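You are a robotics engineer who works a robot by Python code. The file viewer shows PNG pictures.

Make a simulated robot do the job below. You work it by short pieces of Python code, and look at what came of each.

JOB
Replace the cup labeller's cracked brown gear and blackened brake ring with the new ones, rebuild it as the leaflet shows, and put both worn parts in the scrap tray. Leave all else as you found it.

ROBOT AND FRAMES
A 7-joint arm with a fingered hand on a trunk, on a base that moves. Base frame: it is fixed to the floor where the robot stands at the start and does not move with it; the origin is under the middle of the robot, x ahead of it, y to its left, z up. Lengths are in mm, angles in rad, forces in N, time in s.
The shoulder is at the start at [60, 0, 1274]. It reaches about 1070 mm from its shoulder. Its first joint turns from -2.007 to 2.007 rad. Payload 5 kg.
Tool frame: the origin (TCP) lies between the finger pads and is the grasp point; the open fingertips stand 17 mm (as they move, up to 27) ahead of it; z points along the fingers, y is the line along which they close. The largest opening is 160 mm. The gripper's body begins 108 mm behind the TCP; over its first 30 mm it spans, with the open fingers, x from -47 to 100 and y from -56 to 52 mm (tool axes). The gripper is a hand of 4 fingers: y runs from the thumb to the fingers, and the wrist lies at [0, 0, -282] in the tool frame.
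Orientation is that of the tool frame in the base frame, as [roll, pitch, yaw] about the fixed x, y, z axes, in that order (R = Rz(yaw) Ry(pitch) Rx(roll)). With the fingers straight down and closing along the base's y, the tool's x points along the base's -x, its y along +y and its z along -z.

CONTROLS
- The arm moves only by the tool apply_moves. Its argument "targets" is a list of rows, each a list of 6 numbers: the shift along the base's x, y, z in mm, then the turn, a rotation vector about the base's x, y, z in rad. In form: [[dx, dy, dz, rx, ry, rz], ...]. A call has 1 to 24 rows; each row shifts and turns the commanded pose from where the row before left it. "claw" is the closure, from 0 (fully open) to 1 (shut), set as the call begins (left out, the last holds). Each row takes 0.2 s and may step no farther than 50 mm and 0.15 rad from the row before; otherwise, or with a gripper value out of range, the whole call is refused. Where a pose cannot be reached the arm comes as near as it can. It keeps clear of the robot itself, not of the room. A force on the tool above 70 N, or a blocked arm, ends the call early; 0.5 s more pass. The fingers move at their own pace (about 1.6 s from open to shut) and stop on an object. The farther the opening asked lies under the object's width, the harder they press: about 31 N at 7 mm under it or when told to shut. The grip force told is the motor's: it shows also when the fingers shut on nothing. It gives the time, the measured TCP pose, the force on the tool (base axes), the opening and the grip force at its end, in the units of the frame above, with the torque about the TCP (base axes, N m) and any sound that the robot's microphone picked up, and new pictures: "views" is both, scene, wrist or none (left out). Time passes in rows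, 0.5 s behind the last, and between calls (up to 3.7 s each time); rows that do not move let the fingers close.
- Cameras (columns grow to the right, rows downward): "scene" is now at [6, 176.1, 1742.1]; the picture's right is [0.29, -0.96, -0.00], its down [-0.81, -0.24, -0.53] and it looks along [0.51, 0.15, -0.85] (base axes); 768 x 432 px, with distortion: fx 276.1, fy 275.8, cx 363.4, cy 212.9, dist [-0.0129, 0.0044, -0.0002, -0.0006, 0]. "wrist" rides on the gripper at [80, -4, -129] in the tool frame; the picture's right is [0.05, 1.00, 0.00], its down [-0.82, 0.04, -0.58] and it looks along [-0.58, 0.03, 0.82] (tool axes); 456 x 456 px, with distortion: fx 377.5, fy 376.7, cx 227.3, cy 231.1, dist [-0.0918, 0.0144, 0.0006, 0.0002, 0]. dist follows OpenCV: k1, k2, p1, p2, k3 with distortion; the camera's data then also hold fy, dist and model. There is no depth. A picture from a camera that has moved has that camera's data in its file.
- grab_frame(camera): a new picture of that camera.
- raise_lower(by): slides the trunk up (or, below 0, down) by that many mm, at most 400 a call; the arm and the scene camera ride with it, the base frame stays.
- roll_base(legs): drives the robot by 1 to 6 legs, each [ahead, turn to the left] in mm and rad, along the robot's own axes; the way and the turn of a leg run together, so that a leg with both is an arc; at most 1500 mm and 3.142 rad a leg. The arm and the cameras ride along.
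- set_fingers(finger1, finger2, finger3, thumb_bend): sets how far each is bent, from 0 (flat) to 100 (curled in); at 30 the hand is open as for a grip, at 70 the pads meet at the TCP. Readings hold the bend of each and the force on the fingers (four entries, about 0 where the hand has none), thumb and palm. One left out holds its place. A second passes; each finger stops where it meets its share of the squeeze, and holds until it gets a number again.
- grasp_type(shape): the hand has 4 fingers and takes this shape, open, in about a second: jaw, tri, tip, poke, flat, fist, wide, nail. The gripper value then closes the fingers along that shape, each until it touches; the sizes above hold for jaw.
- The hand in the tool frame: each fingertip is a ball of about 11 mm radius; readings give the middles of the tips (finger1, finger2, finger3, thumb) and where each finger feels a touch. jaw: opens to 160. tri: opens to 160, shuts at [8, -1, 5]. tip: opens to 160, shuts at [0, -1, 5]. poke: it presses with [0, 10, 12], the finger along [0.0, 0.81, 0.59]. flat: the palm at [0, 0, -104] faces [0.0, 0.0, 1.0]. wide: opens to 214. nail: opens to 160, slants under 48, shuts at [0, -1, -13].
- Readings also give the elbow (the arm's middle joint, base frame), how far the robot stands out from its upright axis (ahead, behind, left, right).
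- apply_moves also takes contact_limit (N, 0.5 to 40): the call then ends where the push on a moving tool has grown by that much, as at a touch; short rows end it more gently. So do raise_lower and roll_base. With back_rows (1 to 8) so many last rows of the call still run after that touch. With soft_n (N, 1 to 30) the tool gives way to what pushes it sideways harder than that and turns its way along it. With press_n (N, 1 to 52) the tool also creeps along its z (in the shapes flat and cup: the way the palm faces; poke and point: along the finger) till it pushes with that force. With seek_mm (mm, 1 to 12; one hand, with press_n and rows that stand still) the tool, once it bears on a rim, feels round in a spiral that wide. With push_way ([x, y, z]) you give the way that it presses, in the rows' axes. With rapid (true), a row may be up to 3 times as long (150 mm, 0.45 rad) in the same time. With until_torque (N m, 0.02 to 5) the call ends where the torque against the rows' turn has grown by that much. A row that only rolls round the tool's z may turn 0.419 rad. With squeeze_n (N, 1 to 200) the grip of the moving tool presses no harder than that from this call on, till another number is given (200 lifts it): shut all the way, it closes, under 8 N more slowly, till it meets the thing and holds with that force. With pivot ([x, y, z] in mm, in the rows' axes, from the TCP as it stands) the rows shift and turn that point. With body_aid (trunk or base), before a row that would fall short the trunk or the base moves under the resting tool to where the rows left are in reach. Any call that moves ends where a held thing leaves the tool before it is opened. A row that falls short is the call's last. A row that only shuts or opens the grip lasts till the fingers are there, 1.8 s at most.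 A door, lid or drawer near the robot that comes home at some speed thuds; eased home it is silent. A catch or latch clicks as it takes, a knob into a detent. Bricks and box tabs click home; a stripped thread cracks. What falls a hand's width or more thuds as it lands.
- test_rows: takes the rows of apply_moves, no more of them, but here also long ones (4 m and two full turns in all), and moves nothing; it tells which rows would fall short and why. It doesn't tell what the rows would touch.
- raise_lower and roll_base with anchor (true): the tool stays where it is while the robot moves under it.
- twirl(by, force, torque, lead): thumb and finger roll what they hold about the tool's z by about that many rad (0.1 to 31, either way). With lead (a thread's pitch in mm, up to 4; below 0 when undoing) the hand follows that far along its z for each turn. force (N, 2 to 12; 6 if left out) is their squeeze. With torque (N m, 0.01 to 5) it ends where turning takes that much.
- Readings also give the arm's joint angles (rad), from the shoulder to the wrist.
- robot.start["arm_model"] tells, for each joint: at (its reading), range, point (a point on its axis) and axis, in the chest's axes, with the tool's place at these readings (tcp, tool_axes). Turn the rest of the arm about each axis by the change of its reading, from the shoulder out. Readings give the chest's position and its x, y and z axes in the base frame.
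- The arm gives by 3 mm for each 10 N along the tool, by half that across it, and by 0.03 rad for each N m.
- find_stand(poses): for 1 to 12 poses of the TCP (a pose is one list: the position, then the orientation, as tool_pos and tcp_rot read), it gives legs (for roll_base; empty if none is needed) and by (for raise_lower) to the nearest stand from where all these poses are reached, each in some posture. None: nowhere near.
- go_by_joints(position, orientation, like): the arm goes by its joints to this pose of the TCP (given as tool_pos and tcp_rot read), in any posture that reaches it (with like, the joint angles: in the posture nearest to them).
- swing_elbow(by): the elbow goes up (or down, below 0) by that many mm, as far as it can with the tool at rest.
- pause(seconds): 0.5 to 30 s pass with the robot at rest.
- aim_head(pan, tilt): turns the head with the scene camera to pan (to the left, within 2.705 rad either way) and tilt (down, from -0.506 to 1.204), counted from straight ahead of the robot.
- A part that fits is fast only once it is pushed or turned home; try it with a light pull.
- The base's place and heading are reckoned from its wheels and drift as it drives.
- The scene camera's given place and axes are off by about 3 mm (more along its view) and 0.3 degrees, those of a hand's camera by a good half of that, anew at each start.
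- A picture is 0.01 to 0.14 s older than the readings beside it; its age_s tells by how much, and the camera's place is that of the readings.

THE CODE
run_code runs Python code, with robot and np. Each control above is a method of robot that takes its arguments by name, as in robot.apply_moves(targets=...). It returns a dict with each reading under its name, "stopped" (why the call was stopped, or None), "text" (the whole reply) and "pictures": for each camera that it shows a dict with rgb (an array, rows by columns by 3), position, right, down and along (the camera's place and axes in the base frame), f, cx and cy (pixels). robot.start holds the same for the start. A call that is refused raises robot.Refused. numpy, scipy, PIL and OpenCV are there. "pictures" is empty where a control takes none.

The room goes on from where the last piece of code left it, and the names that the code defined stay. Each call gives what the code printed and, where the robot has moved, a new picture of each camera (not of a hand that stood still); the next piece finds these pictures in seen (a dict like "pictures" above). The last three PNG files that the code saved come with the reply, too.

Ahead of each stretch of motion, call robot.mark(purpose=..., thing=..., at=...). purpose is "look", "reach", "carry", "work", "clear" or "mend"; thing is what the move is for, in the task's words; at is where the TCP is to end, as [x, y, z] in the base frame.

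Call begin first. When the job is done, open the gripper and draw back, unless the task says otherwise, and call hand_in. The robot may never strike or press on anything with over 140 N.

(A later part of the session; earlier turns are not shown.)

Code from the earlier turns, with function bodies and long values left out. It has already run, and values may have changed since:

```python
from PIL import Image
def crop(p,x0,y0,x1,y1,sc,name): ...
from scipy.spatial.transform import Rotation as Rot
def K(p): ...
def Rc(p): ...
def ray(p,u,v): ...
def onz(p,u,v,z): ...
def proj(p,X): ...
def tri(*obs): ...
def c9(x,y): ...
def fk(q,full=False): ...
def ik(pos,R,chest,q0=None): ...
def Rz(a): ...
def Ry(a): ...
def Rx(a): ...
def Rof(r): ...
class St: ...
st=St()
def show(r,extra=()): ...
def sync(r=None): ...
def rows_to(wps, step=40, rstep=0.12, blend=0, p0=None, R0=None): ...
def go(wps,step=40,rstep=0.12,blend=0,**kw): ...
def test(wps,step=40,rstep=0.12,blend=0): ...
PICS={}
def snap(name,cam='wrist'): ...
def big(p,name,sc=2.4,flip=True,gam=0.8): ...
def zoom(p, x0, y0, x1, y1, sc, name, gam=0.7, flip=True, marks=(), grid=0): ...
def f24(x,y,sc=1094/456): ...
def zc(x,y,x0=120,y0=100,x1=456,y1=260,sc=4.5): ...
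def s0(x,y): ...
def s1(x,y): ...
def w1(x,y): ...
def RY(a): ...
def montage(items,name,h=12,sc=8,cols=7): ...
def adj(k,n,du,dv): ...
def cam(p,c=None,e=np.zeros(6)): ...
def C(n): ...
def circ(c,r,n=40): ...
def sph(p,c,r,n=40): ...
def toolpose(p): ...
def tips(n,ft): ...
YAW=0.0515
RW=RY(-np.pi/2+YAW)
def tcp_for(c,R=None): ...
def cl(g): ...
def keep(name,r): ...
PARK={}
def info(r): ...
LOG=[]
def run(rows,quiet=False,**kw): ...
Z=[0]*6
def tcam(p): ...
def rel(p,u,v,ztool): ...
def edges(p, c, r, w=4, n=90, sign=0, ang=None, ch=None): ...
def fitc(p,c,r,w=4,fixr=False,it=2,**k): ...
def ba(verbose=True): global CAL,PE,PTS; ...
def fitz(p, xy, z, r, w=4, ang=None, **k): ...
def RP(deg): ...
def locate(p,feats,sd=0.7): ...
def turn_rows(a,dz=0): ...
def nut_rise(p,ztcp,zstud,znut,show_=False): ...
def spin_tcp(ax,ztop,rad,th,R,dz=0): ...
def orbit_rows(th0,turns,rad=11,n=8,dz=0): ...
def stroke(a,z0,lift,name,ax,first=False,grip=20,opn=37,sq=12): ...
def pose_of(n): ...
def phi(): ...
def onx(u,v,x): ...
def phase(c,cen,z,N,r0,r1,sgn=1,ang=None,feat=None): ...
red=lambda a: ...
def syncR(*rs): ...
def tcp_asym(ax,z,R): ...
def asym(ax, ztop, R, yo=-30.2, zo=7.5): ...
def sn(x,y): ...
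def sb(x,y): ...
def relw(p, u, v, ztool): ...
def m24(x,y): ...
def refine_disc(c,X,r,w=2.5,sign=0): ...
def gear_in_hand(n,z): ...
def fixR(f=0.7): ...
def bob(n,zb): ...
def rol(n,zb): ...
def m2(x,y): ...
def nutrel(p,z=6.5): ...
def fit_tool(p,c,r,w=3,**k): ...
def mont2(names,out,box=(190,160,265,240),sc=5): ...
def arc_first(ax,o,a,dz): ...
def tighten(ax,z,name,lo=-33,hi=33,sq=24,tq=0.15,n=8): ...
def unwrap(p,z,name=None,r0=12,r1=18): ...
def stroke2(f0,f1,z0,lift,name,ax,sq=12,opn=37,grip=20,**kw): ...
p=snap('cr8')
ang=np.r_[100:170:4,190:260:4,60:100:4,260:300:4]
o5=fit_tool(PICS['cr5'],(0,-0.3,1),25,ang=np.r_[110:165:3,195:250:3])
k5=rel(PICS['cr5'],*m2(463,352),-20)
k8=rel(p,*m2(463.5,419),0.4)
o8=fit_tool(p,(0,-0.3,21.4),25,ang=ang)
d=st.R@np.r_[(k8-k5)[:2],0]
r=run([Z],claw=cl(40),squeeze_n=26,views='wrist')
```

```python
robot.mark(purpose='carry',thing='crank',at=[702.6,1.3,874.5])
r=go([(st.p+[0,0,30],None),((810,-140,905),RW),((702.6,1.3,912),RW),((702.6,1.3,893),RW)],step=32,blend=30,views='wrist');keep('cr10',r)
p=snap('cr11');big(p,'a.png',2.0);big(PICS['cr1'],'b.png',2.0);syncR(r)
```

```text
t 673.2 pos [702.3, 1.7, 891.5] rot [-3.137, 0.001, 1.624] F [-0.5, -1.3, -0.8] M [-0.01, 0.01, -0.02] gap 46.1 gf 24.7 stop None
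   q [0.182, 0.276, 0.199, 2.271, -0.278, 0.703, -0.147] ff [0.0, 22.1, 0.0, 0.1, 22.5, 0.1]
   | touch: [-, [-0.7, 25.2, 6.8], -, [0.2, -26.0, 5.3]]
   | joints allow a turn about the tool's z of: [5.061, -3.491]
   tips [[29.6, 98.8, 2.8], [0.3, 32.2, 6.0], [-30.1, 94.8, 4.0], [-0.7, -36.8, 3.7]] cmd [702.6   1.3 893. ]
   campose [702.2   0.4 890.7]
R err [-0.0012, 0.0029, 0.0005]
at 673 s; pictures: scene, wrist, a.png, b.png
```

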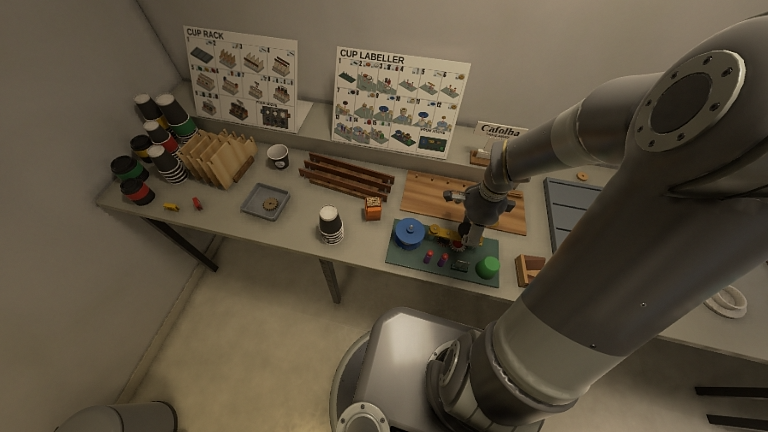

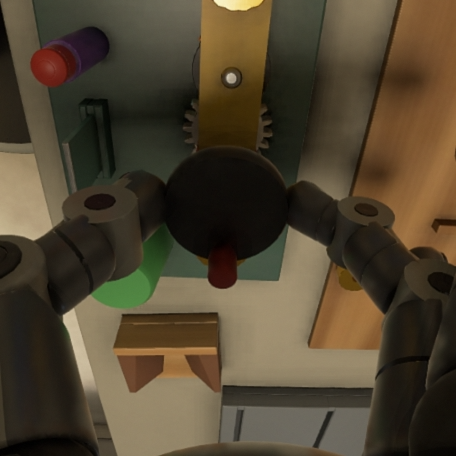

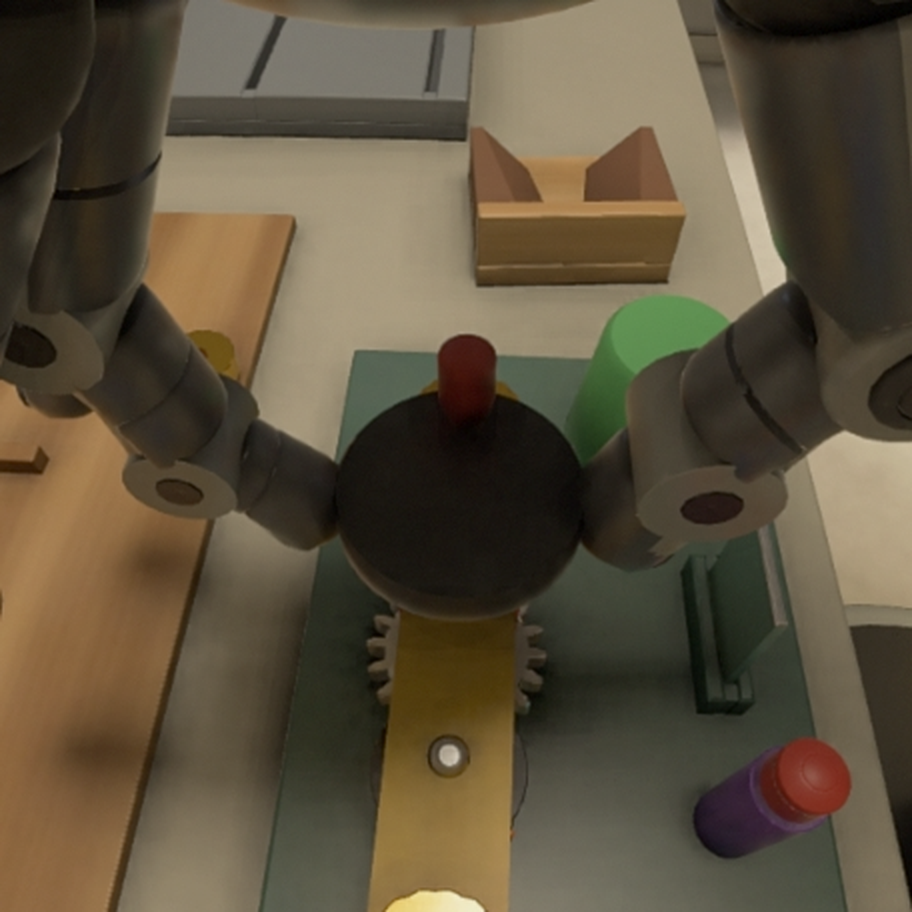

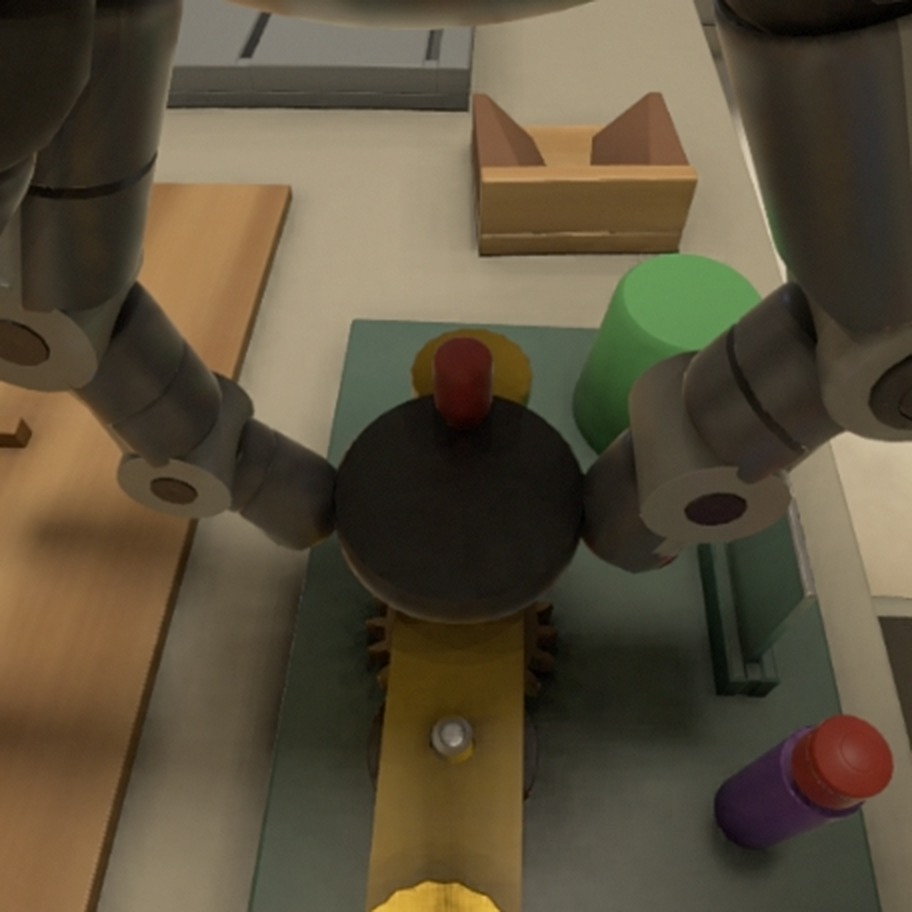

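```python
c,tp,res=locate(p,{'studM':m2(448.5,755),'pBR':m2(355,350.5),'bFR':m2(294,215)});print(tp,res)
c1,tp1,res=locate(PICS['cr1'],{'studM':m2(452,734),'pBR':m2(352,320),'bFR':m2(290,186)});print(tp1,res)
c2,tp2,res=locate(PICS['cr2'],{'studM':m2(452.5,744),'pBR':m2(356,337),'bFR':m2(293,202)});print(tp2,res)
tg=(tp1+tp2)[:2]/2+[0.35,0.1];d=tg-tp[:2];print(tg,d)
assert np.linalg.norm(d)<3
rows=[[float(d[0]),float(d[1]),-0.5,0,0,0]]+[[0,0,-1.2,0,0,0]]*5+[[0,0,-1.5,0,0,0]]*8
r=run(rows,contact_limit=5,views='wrist');keep('cr12',r);big(PICS['cr12'],'a.png',2.0)
```

```text
[701.51   1.5  891.68] [-0.2 -0.1  0.1  0.3  0.3 -0.3]
[702.29   1.88 875.24] [-0.1 -0.  -0.2 -0.   0.4  0. ]
[702.29   2.18 884.69] [-0.1 -0.1  0.3  0.3 -0.  -0.2]
[702.64   2.13] [1.13 0.63]
t 675.3 pos [704.2, 0.5, 887.0] rot [-3.137, -0.001, 1.624] F [-0.3, 0.4, 0.4] M [0.02, 0.0, -0.01] gap 46.1 gf 23.8 stop stopped in row 8: the force on the tool changed by as much as was asked; the commanded pose now lies on the row's line, as far along as the tool got
   q [0.18, 0.288, 0.195, 2.271, -0.276, 0.689, -0.14] ff [0.0, 22.1, 0.1, 0.0, 22.8, 0.0]
   | touch: [-, [-0.6, 25.5, 7.0], -, [0.2, -25.9, 5.1]]
   | joints allow a turn about the tool's z of: [5.061, -3.491]
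   | stopped in row 8: the force on the tool changed by as much as was asked; the commanded pose now lies on the row's line, as far along as the tool got
   tips [[29.6, 98.8, 2.8], [0.3, 32.2, 6.0], [-30.1, 94.8, 4.0], [-0.7, -36.8, 3.7]] cmd [703.7   1.9 886.8]
   campose [703.6   0.9 886.5]
at 675 s; pictures: scene, wrist, a.png
```

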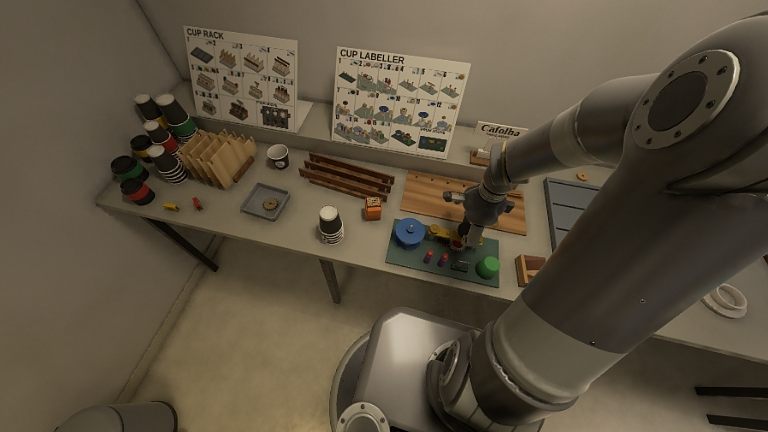

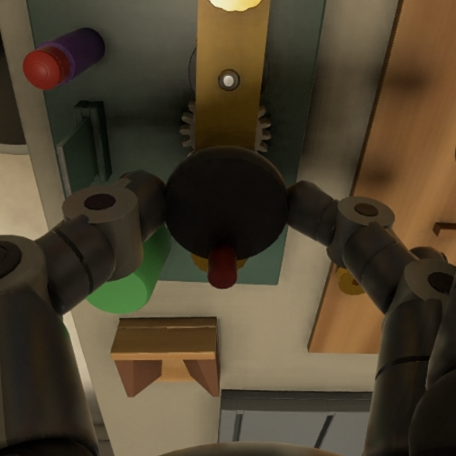

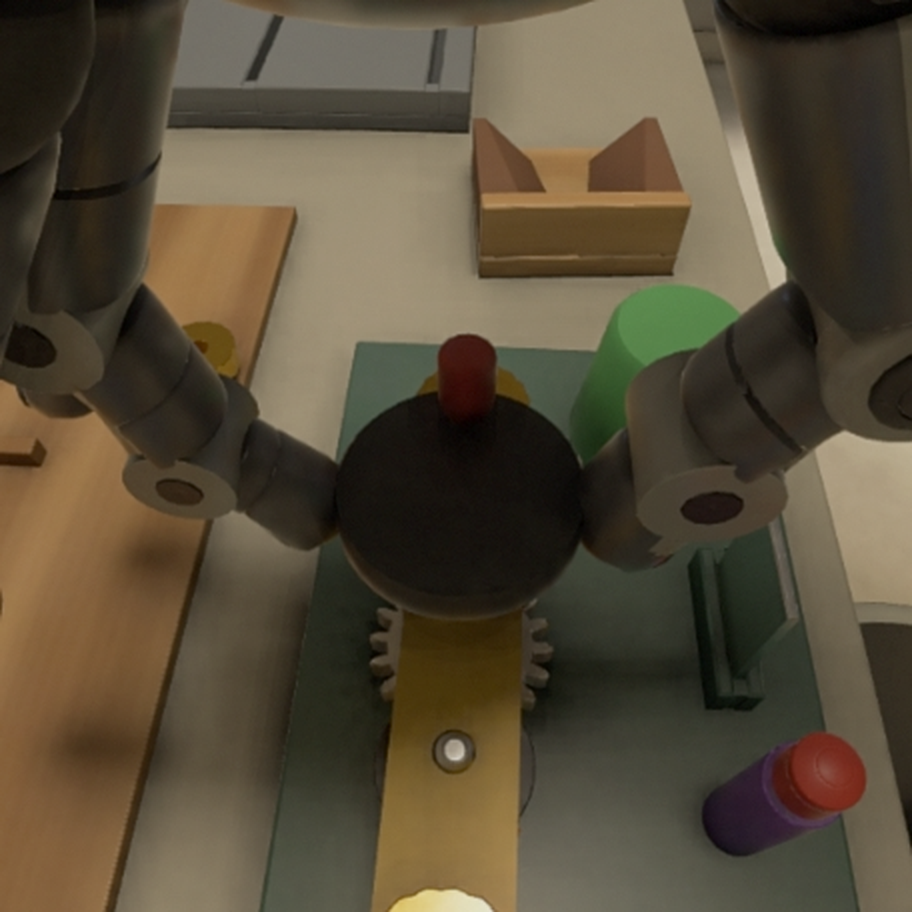

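```python
p=snap('cr13')
def feat_zoom(p,feats,name,h=9,sc=14):
    from PIL import ImageDraw
    c=cam(p);ims=[]
    for k in feats:
        u,v=proj(c,PTS[k]);x0,y0=int(round(u))-h,int(round(v))-h
        a=(255*(p['rgb']/255.)**0.7).astype(np.uint8)
        im=Image.fromarray(a).crop((x0,y0,x0+2*h+1,y0+2*h+1)).resize(((2*h+1)*sc,)*2,Image.BICUBIC);d=ImageDraw.Draw(im)
        X,Y=(u+.5-x0)*sc,(v+.5-y0)*sc;d.line([X-5,Y,X+5,Y],fill=(0,255,255));d.line([X,Y-5,X,Y+5],fill=(0,255,255));d.text((2,2),'%s %d %d'%(k,x0,y0),fill=(255,255,0));ims.append(im)
    M=Image.new('RGB',(ims[0].size[0]*len(ims),ims[0].size[1]))
    for i,im in enumerate(ims): M.paste(im,(i*im.size[0],0))
    M.save(name)
c,tp,res=locate(PICS['cr12'],{'studM':m2(454,749),'pBR':m2(357,342),'bFR':m2(296,207)});print(tp,res,tg)
feat_zoom(p,['studM','pBR','bFR'],'a.png')
mont2(['cr1','cr2','cr5','cr9','cr11','cr13'],'b.png',box=(155,135,300,300),sc=2.6 if False else 3)
```

```text
[702.8    1.88 887.38] [-0.1 -0.  -0.1  0.2  0.4 -0.2] [702.64   2.13]
at 675 s; pictures: a.png, b.png
```

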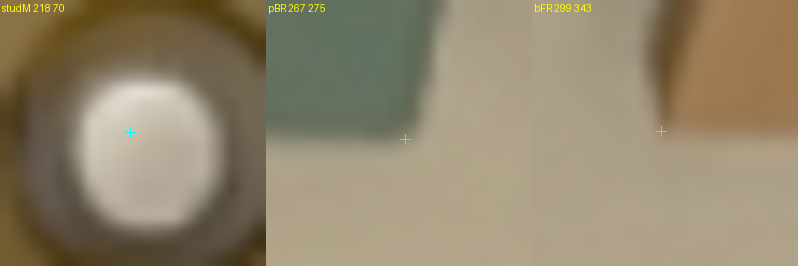

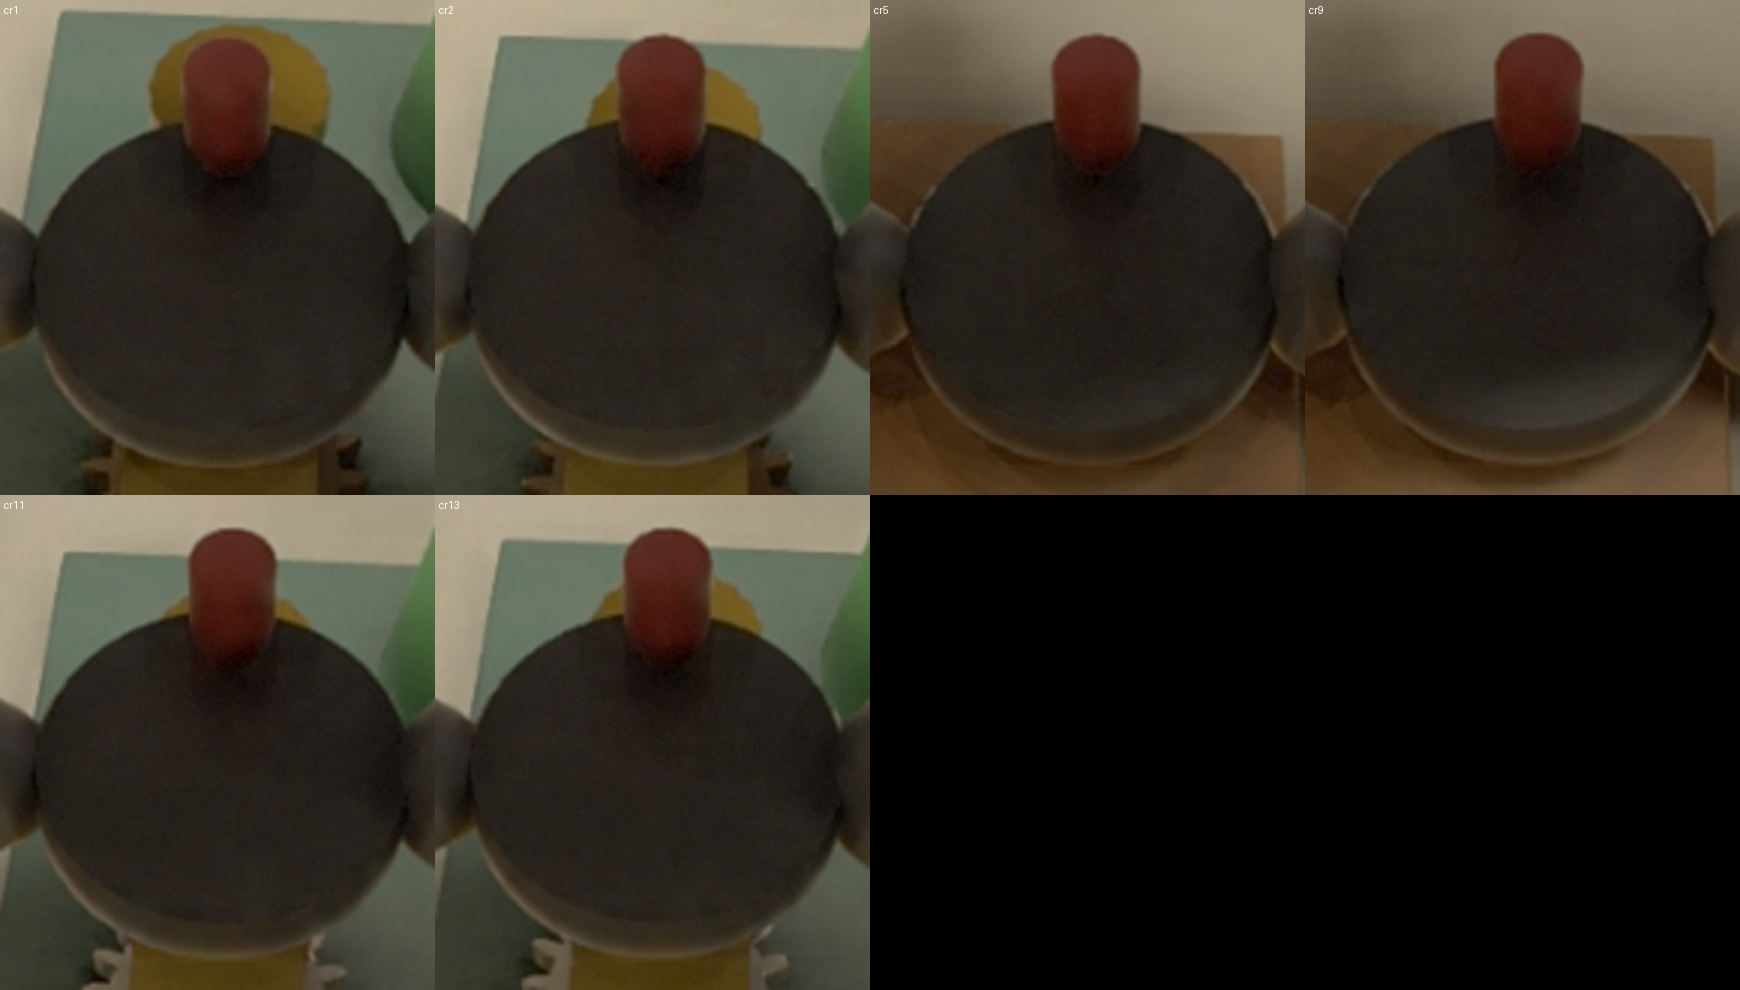

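```python
for k,nm in [('nR42','a.png'),('nR41','b.png'),('nR1','c.png')]:
    P=PICS[k];c=cam(P);out={}
    for f,r_ in [('shaft',3.2),('studR',3.0),('studM',3.0)]:
        u,v=proj(c,PTS[f])
        if 8<u<448 and 8<v<448: out[f]=fitc(c,PTS[f],r_,3.5)
    print(k,out)
    feat_zoom(P,[f for f in out],nm,h=20,sc=8)
```

```text
nR42 {'shaft': (array([701.79,   1.4 , 864.59]), np.float64(2.28), 0.08, 85), 'studR': (array([703.93, -40.92, 864.74]), np.float64(3.04), 0.01, 90)}
nR41 {'shaft': (array([701.46,   0.57, 864.59]), np.float64(3.25), 0.2, 72), 'studR': (array([702.23, -41.74, 864.74]), np.float64(3.04), 0.06, 90)}
nR1 {'shaft': (array([701.65,   1.1 , 864.59]), np.float64(4.03), 0.04, 90), 'studR': (array([703.44, -40.97, 864.74]), np.float64(3.02), 0.1, 90)}
at 675 s; pictures: a.png, b.png, c.png
```

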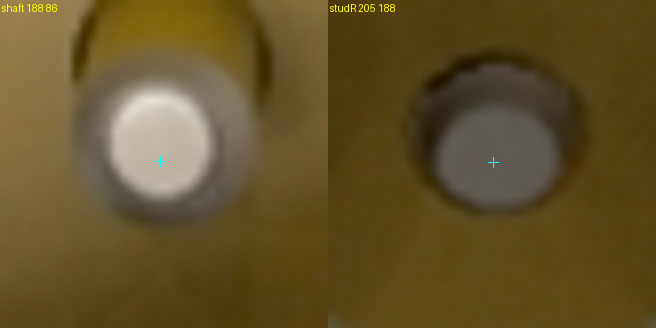

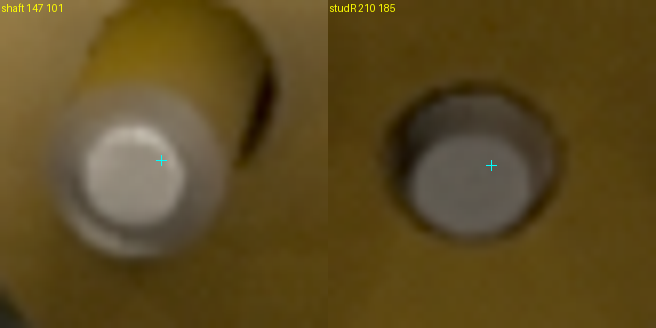

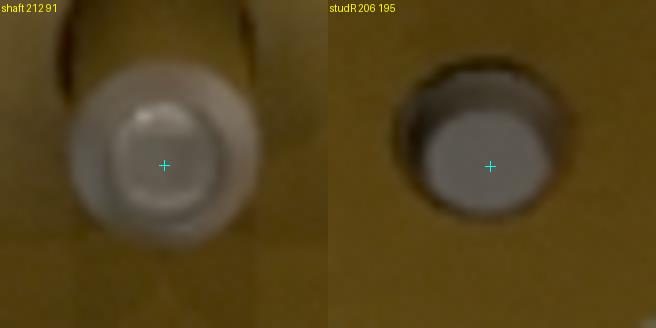

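```python
for i,l in enumerate(LOG[:22]): print(i,np.round(l[0],1),np.round(l[2],1),l[3])
print(st.r['text'])
```

```text
0 [ 834.1 -170.   811.4] [ 834.1 -170.9  811.3] [-0.5, -0.3, -0.1]
1 [ 834.1 -170.   866.4] [ 833.6 -169.7  865.4] [0.3, 0.1, -0.8]
2 [704.8 -40.5 883.6] [704.3 -41.9 883.5] [-0.1, 0.3, 0.2]
3 [704.8 -40.2 862.1] [703.8 -40.3 861.5] [0.0, -0.2, -0.1]
4 [703.7 -41.4 864. ] [703.2 -40.4 864.5] [0.2, -0.1, 0.9]
5 [703.6 -41.4 867.3] [703.6 -42.5 867.1] [-0.8, -0.5, 0.5]
6 [703.6 -41.4 867.3] [701.7 -42.2 866.4] [-2.5, -3.2, 0.1]
7 [703.6 -41.4 867.9] [705.3 -41.  866.5] [4.5, -1.1, -0.6]
8 [703.6 -41.4 869.7] [703.5 -41.7 869.7] [-0.1, -0.4, -0.1]
9 [703.6 -41.4 869.7] [703.8 -41.6 869.6] [0.4, -0.2, 0.0]
10 [703.6 -41.4 870.3] [703.3 -41.4 869.9] [-0.9, 0.4, -0.5]
11 [703.6 -41.4 869.3] [703.6 -42.2 870. ] [0.2, -0.3, 0.7]
12 [703.6 -41.4 869.3] [703.7 -42.1 869.4] [0.8, 0.0, 1.0]
13 [703.6 -41.4 871.5] [704.4 -41.2 870.7] [0.0, -0.4, -3.1]
14 [703.6 -41.4 869.3] [702.3 -42.  869. ] [0.2, -0.4, -1.0]
15 [703.6 -41.4 869.3] [703.7 -40.9 868.5] [0.4, -1.1, 0.1]
16 [703.6 -41.4 871.5] [703.8 -40.8 869.9] [-0.1, -1.3, -3.7]
17 [703.6 -41.4 869.3] [704.2 -41.7 869.6] [0.3, -0.1, -0.6]
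18 [703.6 -41.4 869.3] [704.4 -41.8 869.4] [1.0, -0.7, 0.1]
19 [703.6 -41.4 871.5] [703.6 -41.1 870.2] [-0.2, -0.4, -0.7]
20 [703.6 -41.4 871.2] [702.8 -41.4 871.2] [-0.4, 0.5, -2.6]
21 [703.6 -41.4 869.3] [702.4 -41.2 871.1] [-0.1, 0.2, -0.4]
time_s: 675.3
tool_pos: [704.2, 0.5, 887.0]
tcp_rot: [-3.137, -0.001, 1.624]
force: [-0.3, 0.4, 0.4]
moment: [0.02, 0.0, -0.01]
finger_gap: 46.1
finger_force: 23.8
shape: tip
bend: [23.0, 59.0, 27.0, 58.0]
finger forces: [0.0, 22.1, 0.1, 0.0, 22.8, 0.0]
fingertips: [[29.6, 98.8, 2.8], [0.3, 32.2, 6.0], [-30.1, 94.8, 4.0], [-0.7, -36.8, 3.7]]
touch: [-, [-0.6, 25.5, 7.0], -, [0.2, -25.9, 5.1]]
joint angles: [0.18, 0.288, 0.195, 2.271, -0.276, 0.689, -0.14]
elbow: [451.6, -17.3, 1473.5]
joints allow a turn about the tool's z of: [5.061, -3.491]
trunk travel left (down, up): [-723.0, 267.0]
robot x, y, heading: [244.8, 3.4, -0.001]
stands out: [567.0, 302.0, 345.0, 345.0]
chest position: [246.2, 0.4, 1114.5]
chest axes: [[1.0, -0.0002, -0.0003], [0.0002, 1.0, 0.0], [0.0003, 0.0, 1.0]]
head pan, tilt: [0.29, 1.014]
stopped in row 8: the force on the tool changed by as much as was asked; the commanded pose now lies on the row's line, as far along as the tool got
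at 675 s; pictures: none, as the robot has not moved
```

```python
robot.mark(purpose='work',thing='crank',at=[702.6,1.3,874.5])
r=run([Z,Z],press_n=14,seek_mm=1.5,squeeze_n=31,claw=1,views='wrist');keep('cr14',r);big(PICS['cr14'],'a.png',2.0);print(r['text'][-700:])
```

```text
t 678.2 pos [702.7, 1.9, 873.5] rot [-3.139, -0.001, 1.624] F [-0.2, 0.1, 2.7] M [-0.01, -0.04, 0.01] gap 46.1 gf 31.3 stop stopped in row 2: it sank and bears again, or is held from two sides; the commanded pose is now the measured one
   q [0.171, 0.318, 0.188, 2.278, -0.278, 0.646, -0.115] ff [0.0, 29.5, 0.0, 0.0, 29.9, 0.2]
   | mean force: [-2.07, 0.24, 13.48]
   | touch: [-, [-1.4, 25.2, 7.0], -, [1.0, -25.9, 3.7]]
   | joints allow a turn about the tool's z of: [5.061, -3.491]
   | the tool went since the first touch: [-0.7, 0.1, -0.8]
   | heard: snap
   | stopped in row 2: it sank and bears again, or is held from two sides; the commanded pose is now the measured one
   tips [[29.7, 94.7, 5.2], [0.3, 32.2, 6.0], [-30.1, 94.8, 4.0], [0.2, -34.6, 2.7]] cmd [702.3   2.2 873.2]
   campose [701.8   2.5 872.9]
 [-30.1, 94.8, 4.0], [0.2, -34.6, 2.7]]
touch: [-, [-1.4, 25.2, 7.0], -, [1.0, -25.9, 3.7]]
joint angles: [0.171, 0.318, 0.188, 2.278, -0.278, 0.646, -0.115]
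elbow: [462.2, -17.7, 1469.6]
joints allow a turn about the tool's z of: [5.061, -3.491]
the tool went since the first touch: [-0.7, 0.1, -0.8]
trunk travel left (down, up): [-723.0, 267.0]
robot x, y, heading: [244.8, 3.4, -0.001]
stands out: [565.0, 302.0, 345.0, 345.0]
chest position: [245.7, 0.4, 1114.3]
chest axes: [[1.0, -0.0003, 0.0002], [0.0003, 1.0, 0.0], [-0.0002, 0.0, 1.0]]
head pan, tilt: [0.29, 1.014]
heard: snap
stopped in row 2: it sank and bears again, or is held from two sides; the commanded pose is now the measured one
at 678 s; pictures: scene, wrist, a.png
```

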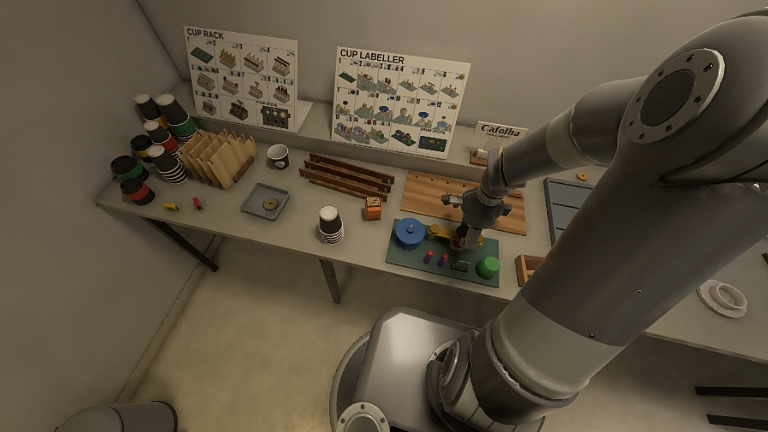

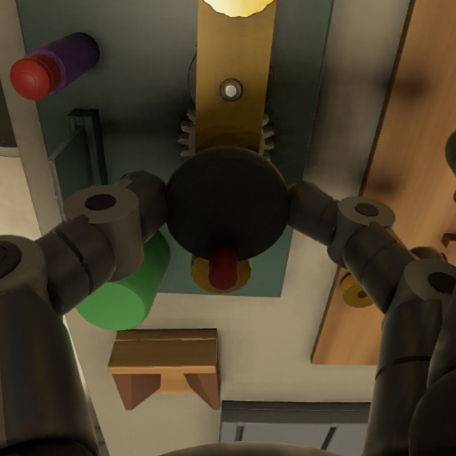

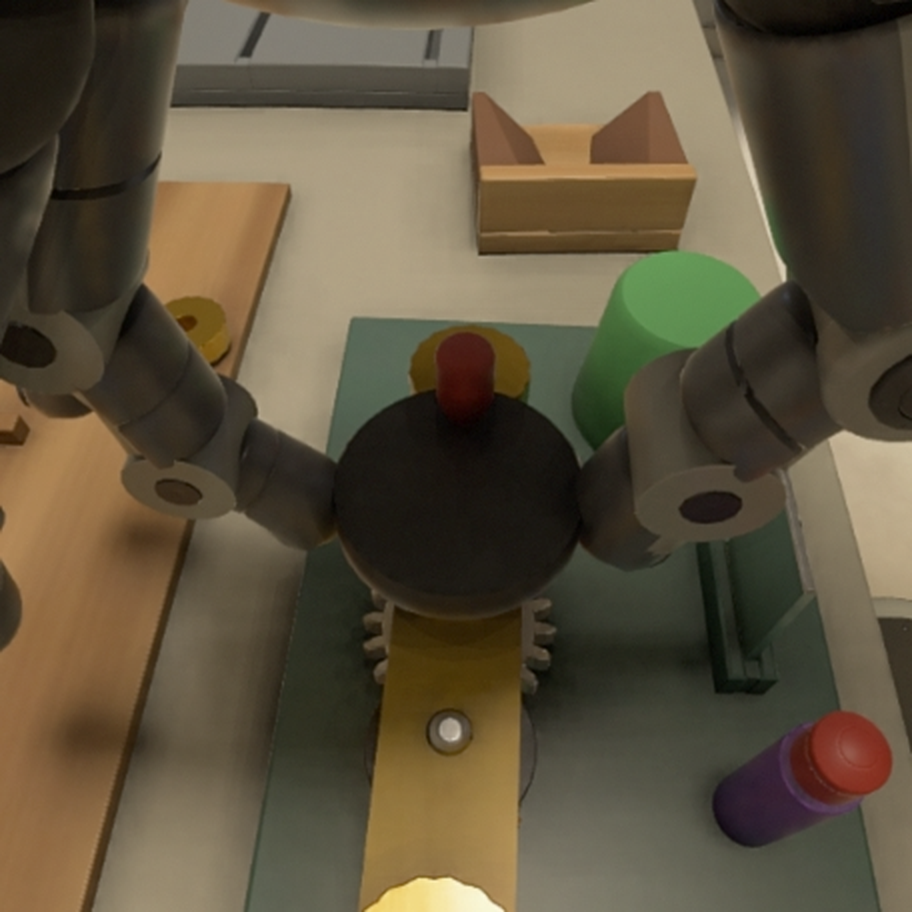

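```python
r=run([[0,0,1.2,0,0,0],[0,0,1.2,0,0,0],Z,Z],views='wrist');keep('cr15',r);mont2(['cr1','cr14','cr15'],'a.png',box=(155,60,300,320),sc=3)
```

```text
t 679.2 pos [702.2, 1.3, 874.8] rot [-3.137, -0.001, 1.624] F [-1.1, 0.1, -2.3] M [0.05, 0.02, -0.04] gap 45.9 gf 30.7 stop None
   q [0.171, 0.316, 0.19, 2.276, -0.278, 0.651, -0.119] ff [0.0, 28.4, 0.0, 0.1, 29.3, 0.1]
   | mean force: [-0.33, 0.25, -0.9]
   | touch: [-, [-0.9, 25.2, 7.6], -, [0.7, -25.5, 4.5]]
   | joints allow a turn about the tool's z of: [5.061, -3.491]
   tips [[29.7, 94.7, 5.2], [0.3, 32.2, 6.0], [-30.1, 94.8, 4.0], [0.2, -34.6, 2.7]] cmd [702.3   2.2 875.6]
   campose [701.9   2.7 874.5]
at 679 s; pictures: scene, wrist, a.png
```

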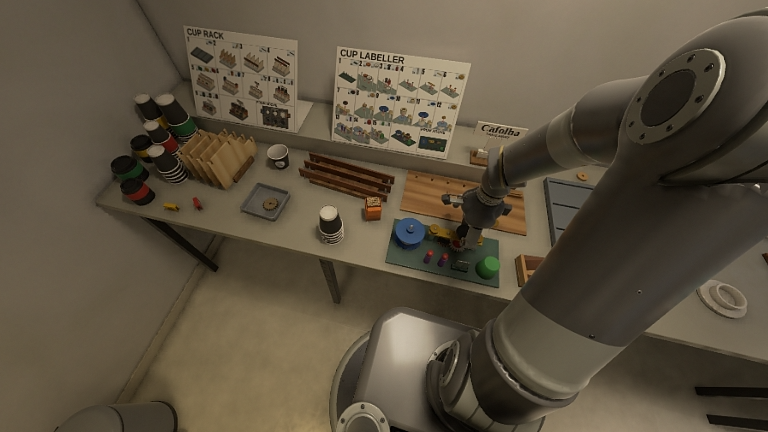

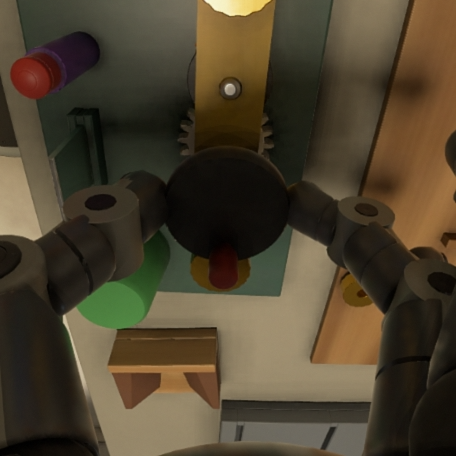

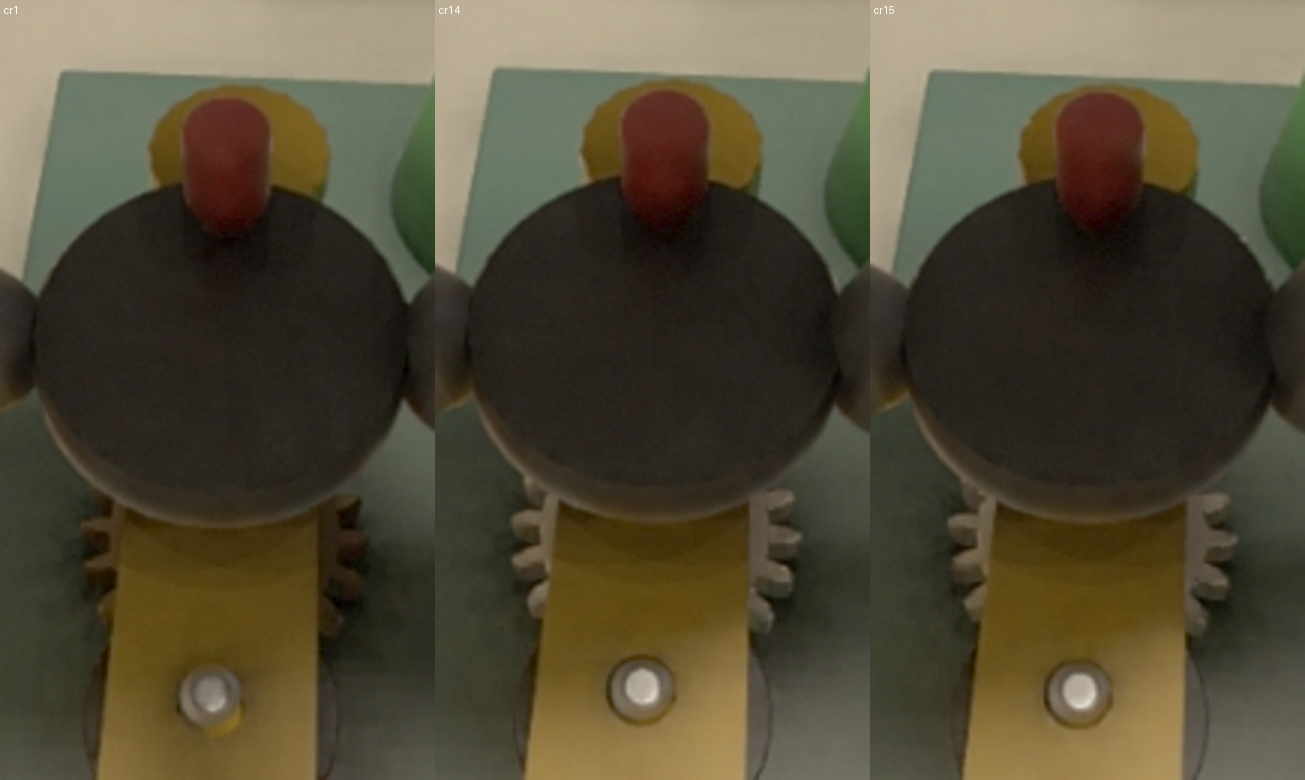

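```python
r=run([[0,0,1.0,0,0,0],[0,0,0.9,0,0,0],Z,Z],views='wrist');keep('cr16',r);mont2(['cr1','cr15','cr16'],'a.png',box=(155,60,300,320),sc=3)
```

```text
t 680.1 pos [702.1, 1.5, 875.1] rot [-3.139, -0.001, 1.624] F [-1.1, 0.1, -4.8] M [-0.02, -0.02, 0.02] gap 45.9 gf 30.6 stop None
   q [0.171, 0.314, 0.19, 2.278, -0.276, 0.649, -0.119] ff [0.1, 27.8, 0.1, 0.0, 28.6, 0.0]
   | mean force: [0.02, 0.54, -5.21]
   | touch: [-, [-1.9, 25.5, 7.3], -, [0.1, -26.5, 4.5]]
   | joints allow a turn about the tool's z of: [5.061, -3.491]
   tips [[29.7, 94.7, 5.2], [0.3, 32.2, 6.0], [-30.1, 94.8, 4.0], [0.2, -34.6, 2.7]] cmd [702.3   2.2 877.5]
   campose [701.8   2.9 874.8]
at 680 s; pictures: scene, wrist, a.png
```

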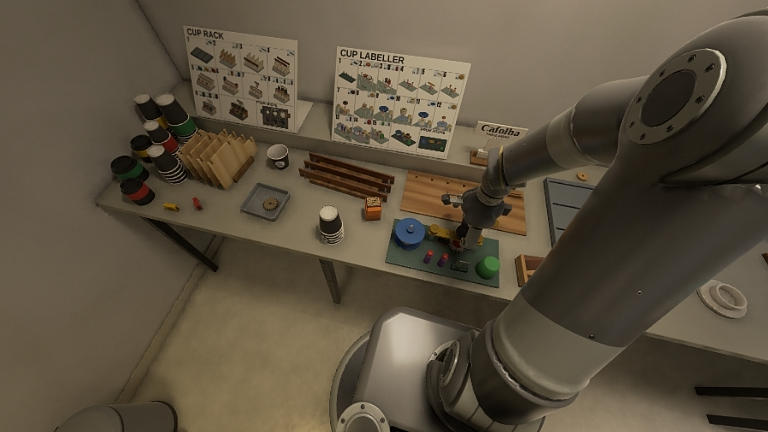

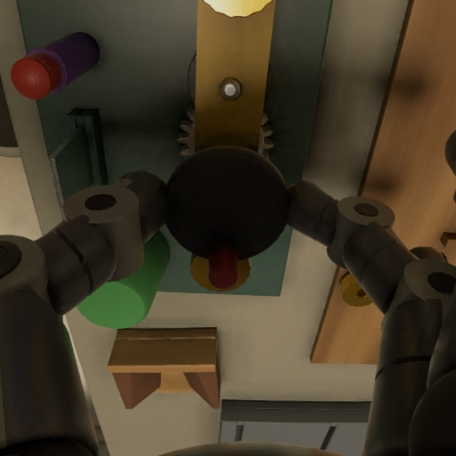

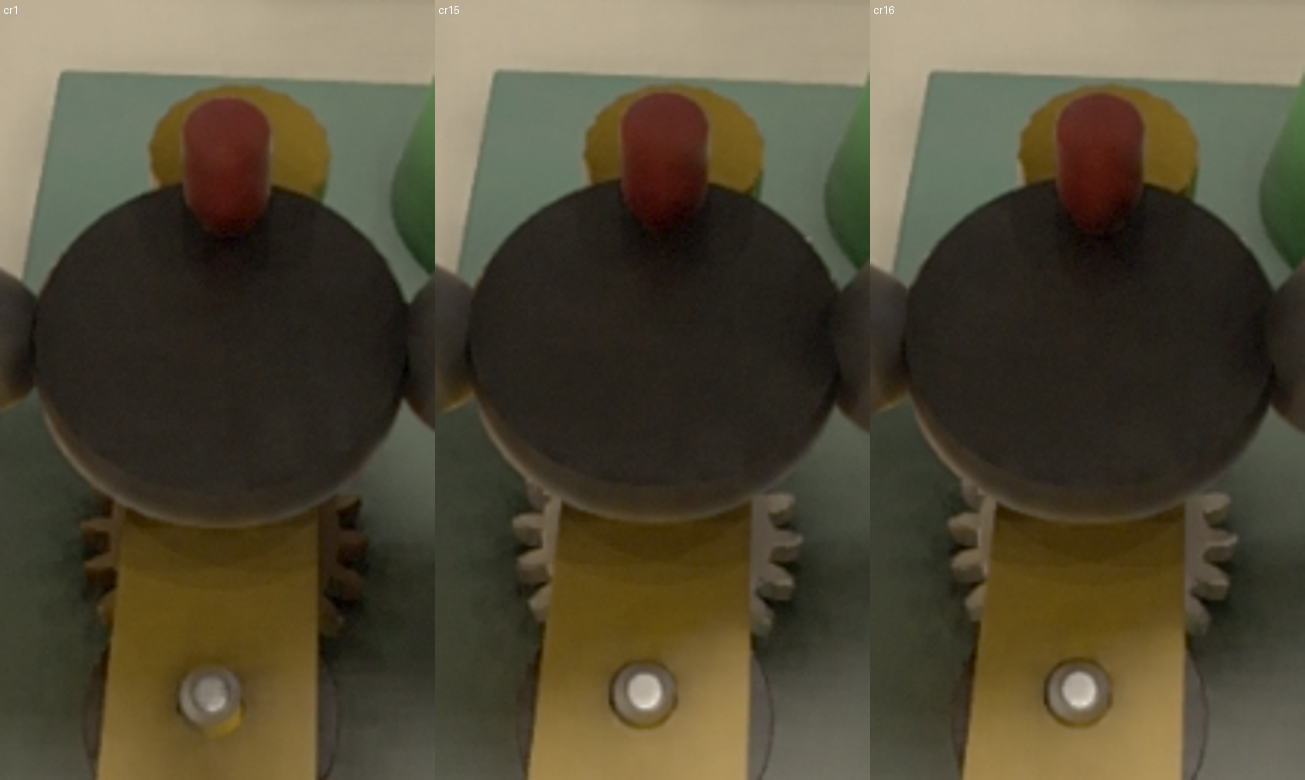

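```python
robot.mark(purpose='clear',thing='crank',at=[702,2,895])
r=run([[0,0,-3,0,0,0],Z,[0,0,3,0,0,0],[0,0,12,0,0,0]],claw=cl(62),quiet=True);show(r)
robot.mark(purpose='reach',thing='top blue flange',at=[679.4,154.2,866])
r=go([((701,10,904),RW),((682,140,904),RW),((679.4,154.2,900),RW),((679.4,154.2,886),RW)],step=28,blend=12,claw=cl(37),views='wrist');keep('fa0',r)
p=snap('fa1');big(p,'a.png',2.0);syncR(r)
```

```text
t 681.4 pos [703.5, 1.6, 889.0] rot [-3.139, -0.001, 1.624] F [0.3, 0.1, 0.8] M [0.03, 0.02, -0.03] gap 62.5 gf 0.1 stop None
   q [0.178, 0.281, 0.195, 2.272, -0.274, 0.693, -0.141] ff [0.1, 0.0, 0.0, 0.1, 0.1, 0.1]
   | joints allow a turn about the tool's z of: [5.061, -3.491]
t 683.5 pos [679.5, 154.4, 886.0] rot [-3.137, 0.001, 1.624] F [0.6, 0.4, 0.7] M [-0.02, -0.02, 0.0] gap 37.0 gf 0.1 stop None
   q [-0.14, 0.309, 0.274, 2.25, -0.326, 0.698, 0.29] ff [0.0, 0.1, 0.0, 0.0, 0.1, 0.0]
   | joints allow a turn about the tool's z of: [4.712, -3.84]
   tips [[29.6, 124.8, -15.5], [-0.5, 28.9, 6.4], [-30.0, 125.5, -14.9], [0.4, -31.5, 4.1]] cmd [679.4 154.2 886. ]
   campose [679.4 155.1 885.2]
R err [-0.0024, 0.0049, 0.0004]
at 683 s; pictures: scene, wrist, a.png
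```

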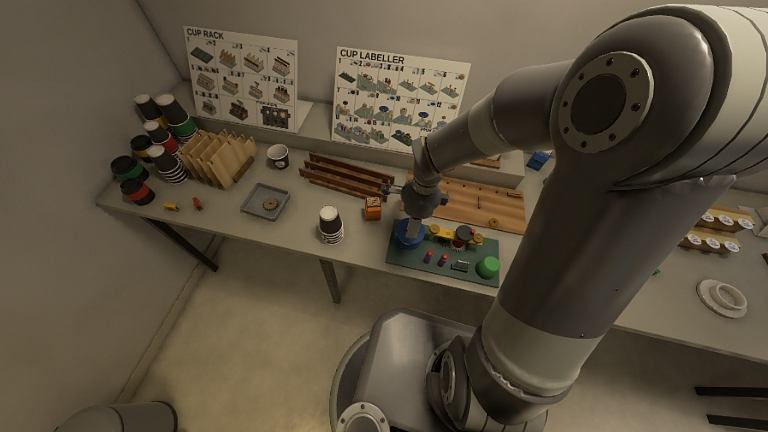

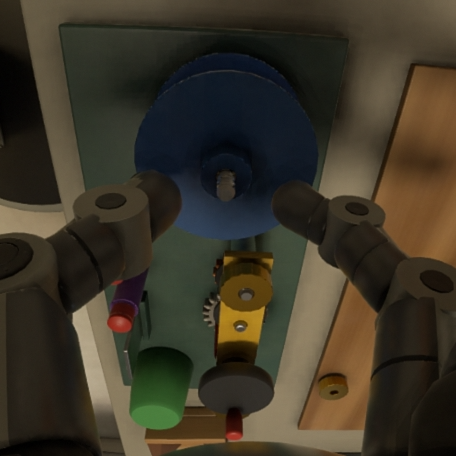

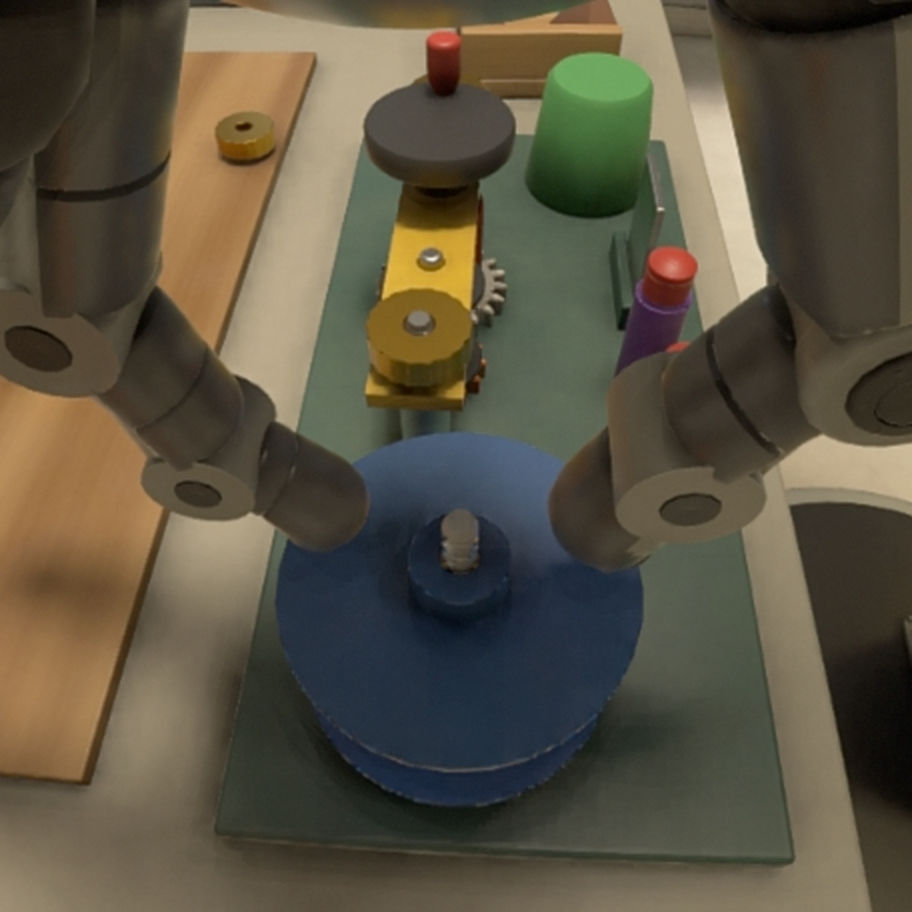

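```python
c,tp,res=locate(p,{'studS':m2(459,521),'studL':m2(419,319),'studM':m2(431,255),'pBR':m2(362,136),'pFR':m2(664,141),'bFR':m2(316,53)});print(tp,res)
PTS['pBL']=onz(c,*m2(218,831),791.7);PTS['pFL']=onz(c,*m2(794,858),791.7);print(PTS['pBL'],PTS['pFL'])
for z in (856,859,862): print('hub',fitc(c,(679.2,154.2,z),12,3,ang=np.r_[0:360:4]))
for z in (842,845,848): print('flange',fitc(c,(679.2,154.2,z),45,4,ang=np.r_[-20:200:3,230:310:3]))
zoom(p,185,135,270,215,9,'a.png',gam=0.55,marks=[proj(c,circ((679.2,154.2,859),12))] if False else [])
```

```text
[679.2  153.82 885.43] [-0.4 -0.   0.1  0.2  0.2 -0.4 -1.3  2.9  0.6 -0.1  0.7 -0.3]
[739.04 210.76 791.7 ] [582.75 202.56 791.7 ]
hub (array([679.28, 153.09, 856.  ]), np.float64(12.14), 0.21, 86)
hub (array([679.17, 154.59, 859.  ]), np.float64(11.91), 0.19, 85)
hub (array([679.03, 156.09, 862.  ]), np.float64(11.71), 0.15, 82)
flange (array([679.16, 152.64, 842.  ]), np.float64(45.87), 0.16, 84)
flange (array([679.06, 153.7 , 845.  ]), np.float64(45.33), 0.18, 96)
flange (array([678.98, 155.15, 848.  ]), np.float64(44.52), 0.19, 96)
at 683 s; pictures: a.png
```

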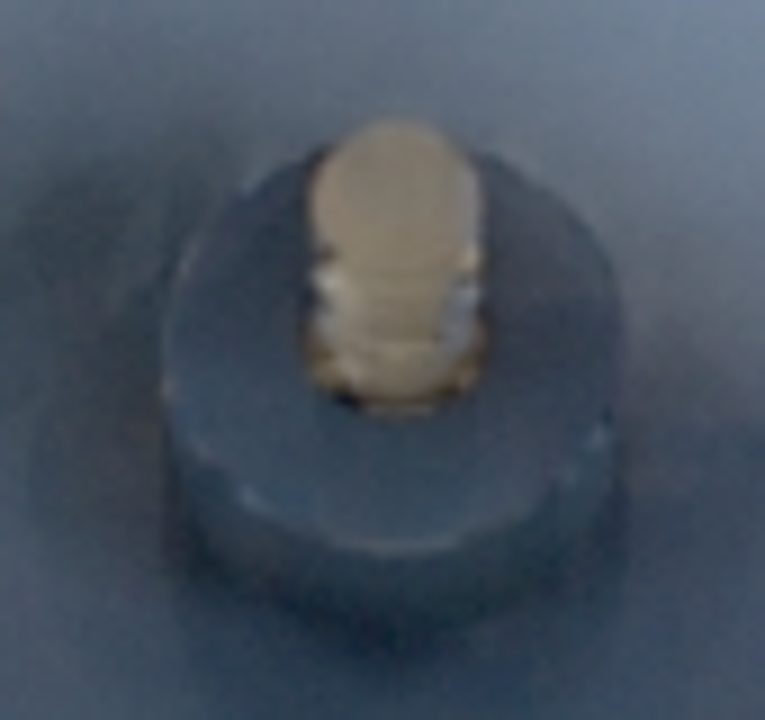

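```python
fixR();rv=Rot.from_matrix(RW@st.R.T).as_rotvec()
rows=[[0.5,0.3,-5,*map(float,rv)],[0,0,-5,0,0,0],[0,0,-5,0,0,0],[0,0,-3,0,0,0]]+[[0,0,-1.2,0,0,0]]*6
r=run(rows,contact_limit=2,views='wrist');keep('fa2',r);big(PICS['fa2'],'a.png',2.0)
```

```text
R err [-0.0024, 0.0049, 0.0004]
t 685.5 pos [681.3, 152.9, 865.0] rot [-3.139, -0.001, 1.624] F [0.0, 0.4, 0.5] M [-0.02, -0.01, -0.01] gap 37.4 gf 0.0 stop stopped in row 8: the force on the tool changed by as much as was asked; the commanded pose now lies on the row's line, as far along as the tool got
   q [-0.152, 0.356, 0.258, 2.255, -0.333, 0.637, 0.325] ff [0.0, 0.5, 0.0, 0.1, 0.0, 0.0]
   | touch: [-, [0.0, 27.6, 18.3], -, -]
   | joints allow a turn about the tool's z of: [4.712, -3.84]
   | stopped in row 8: the force on the tool changed by as much as was asked; the commanded pose now lies on the row's line, as far along as the tool got
   tips [[29.6, 124.8, -15.5], [-0.5, 28.9, 6.4], [-30.0, 125.5, -14.9], [0.4, -31.5, 4.1]] cmd [679.9 154.5 865.2]
   campose [680.4 153.7 865.4]
at 686 s; pictures: scene, wrist, a.png
```

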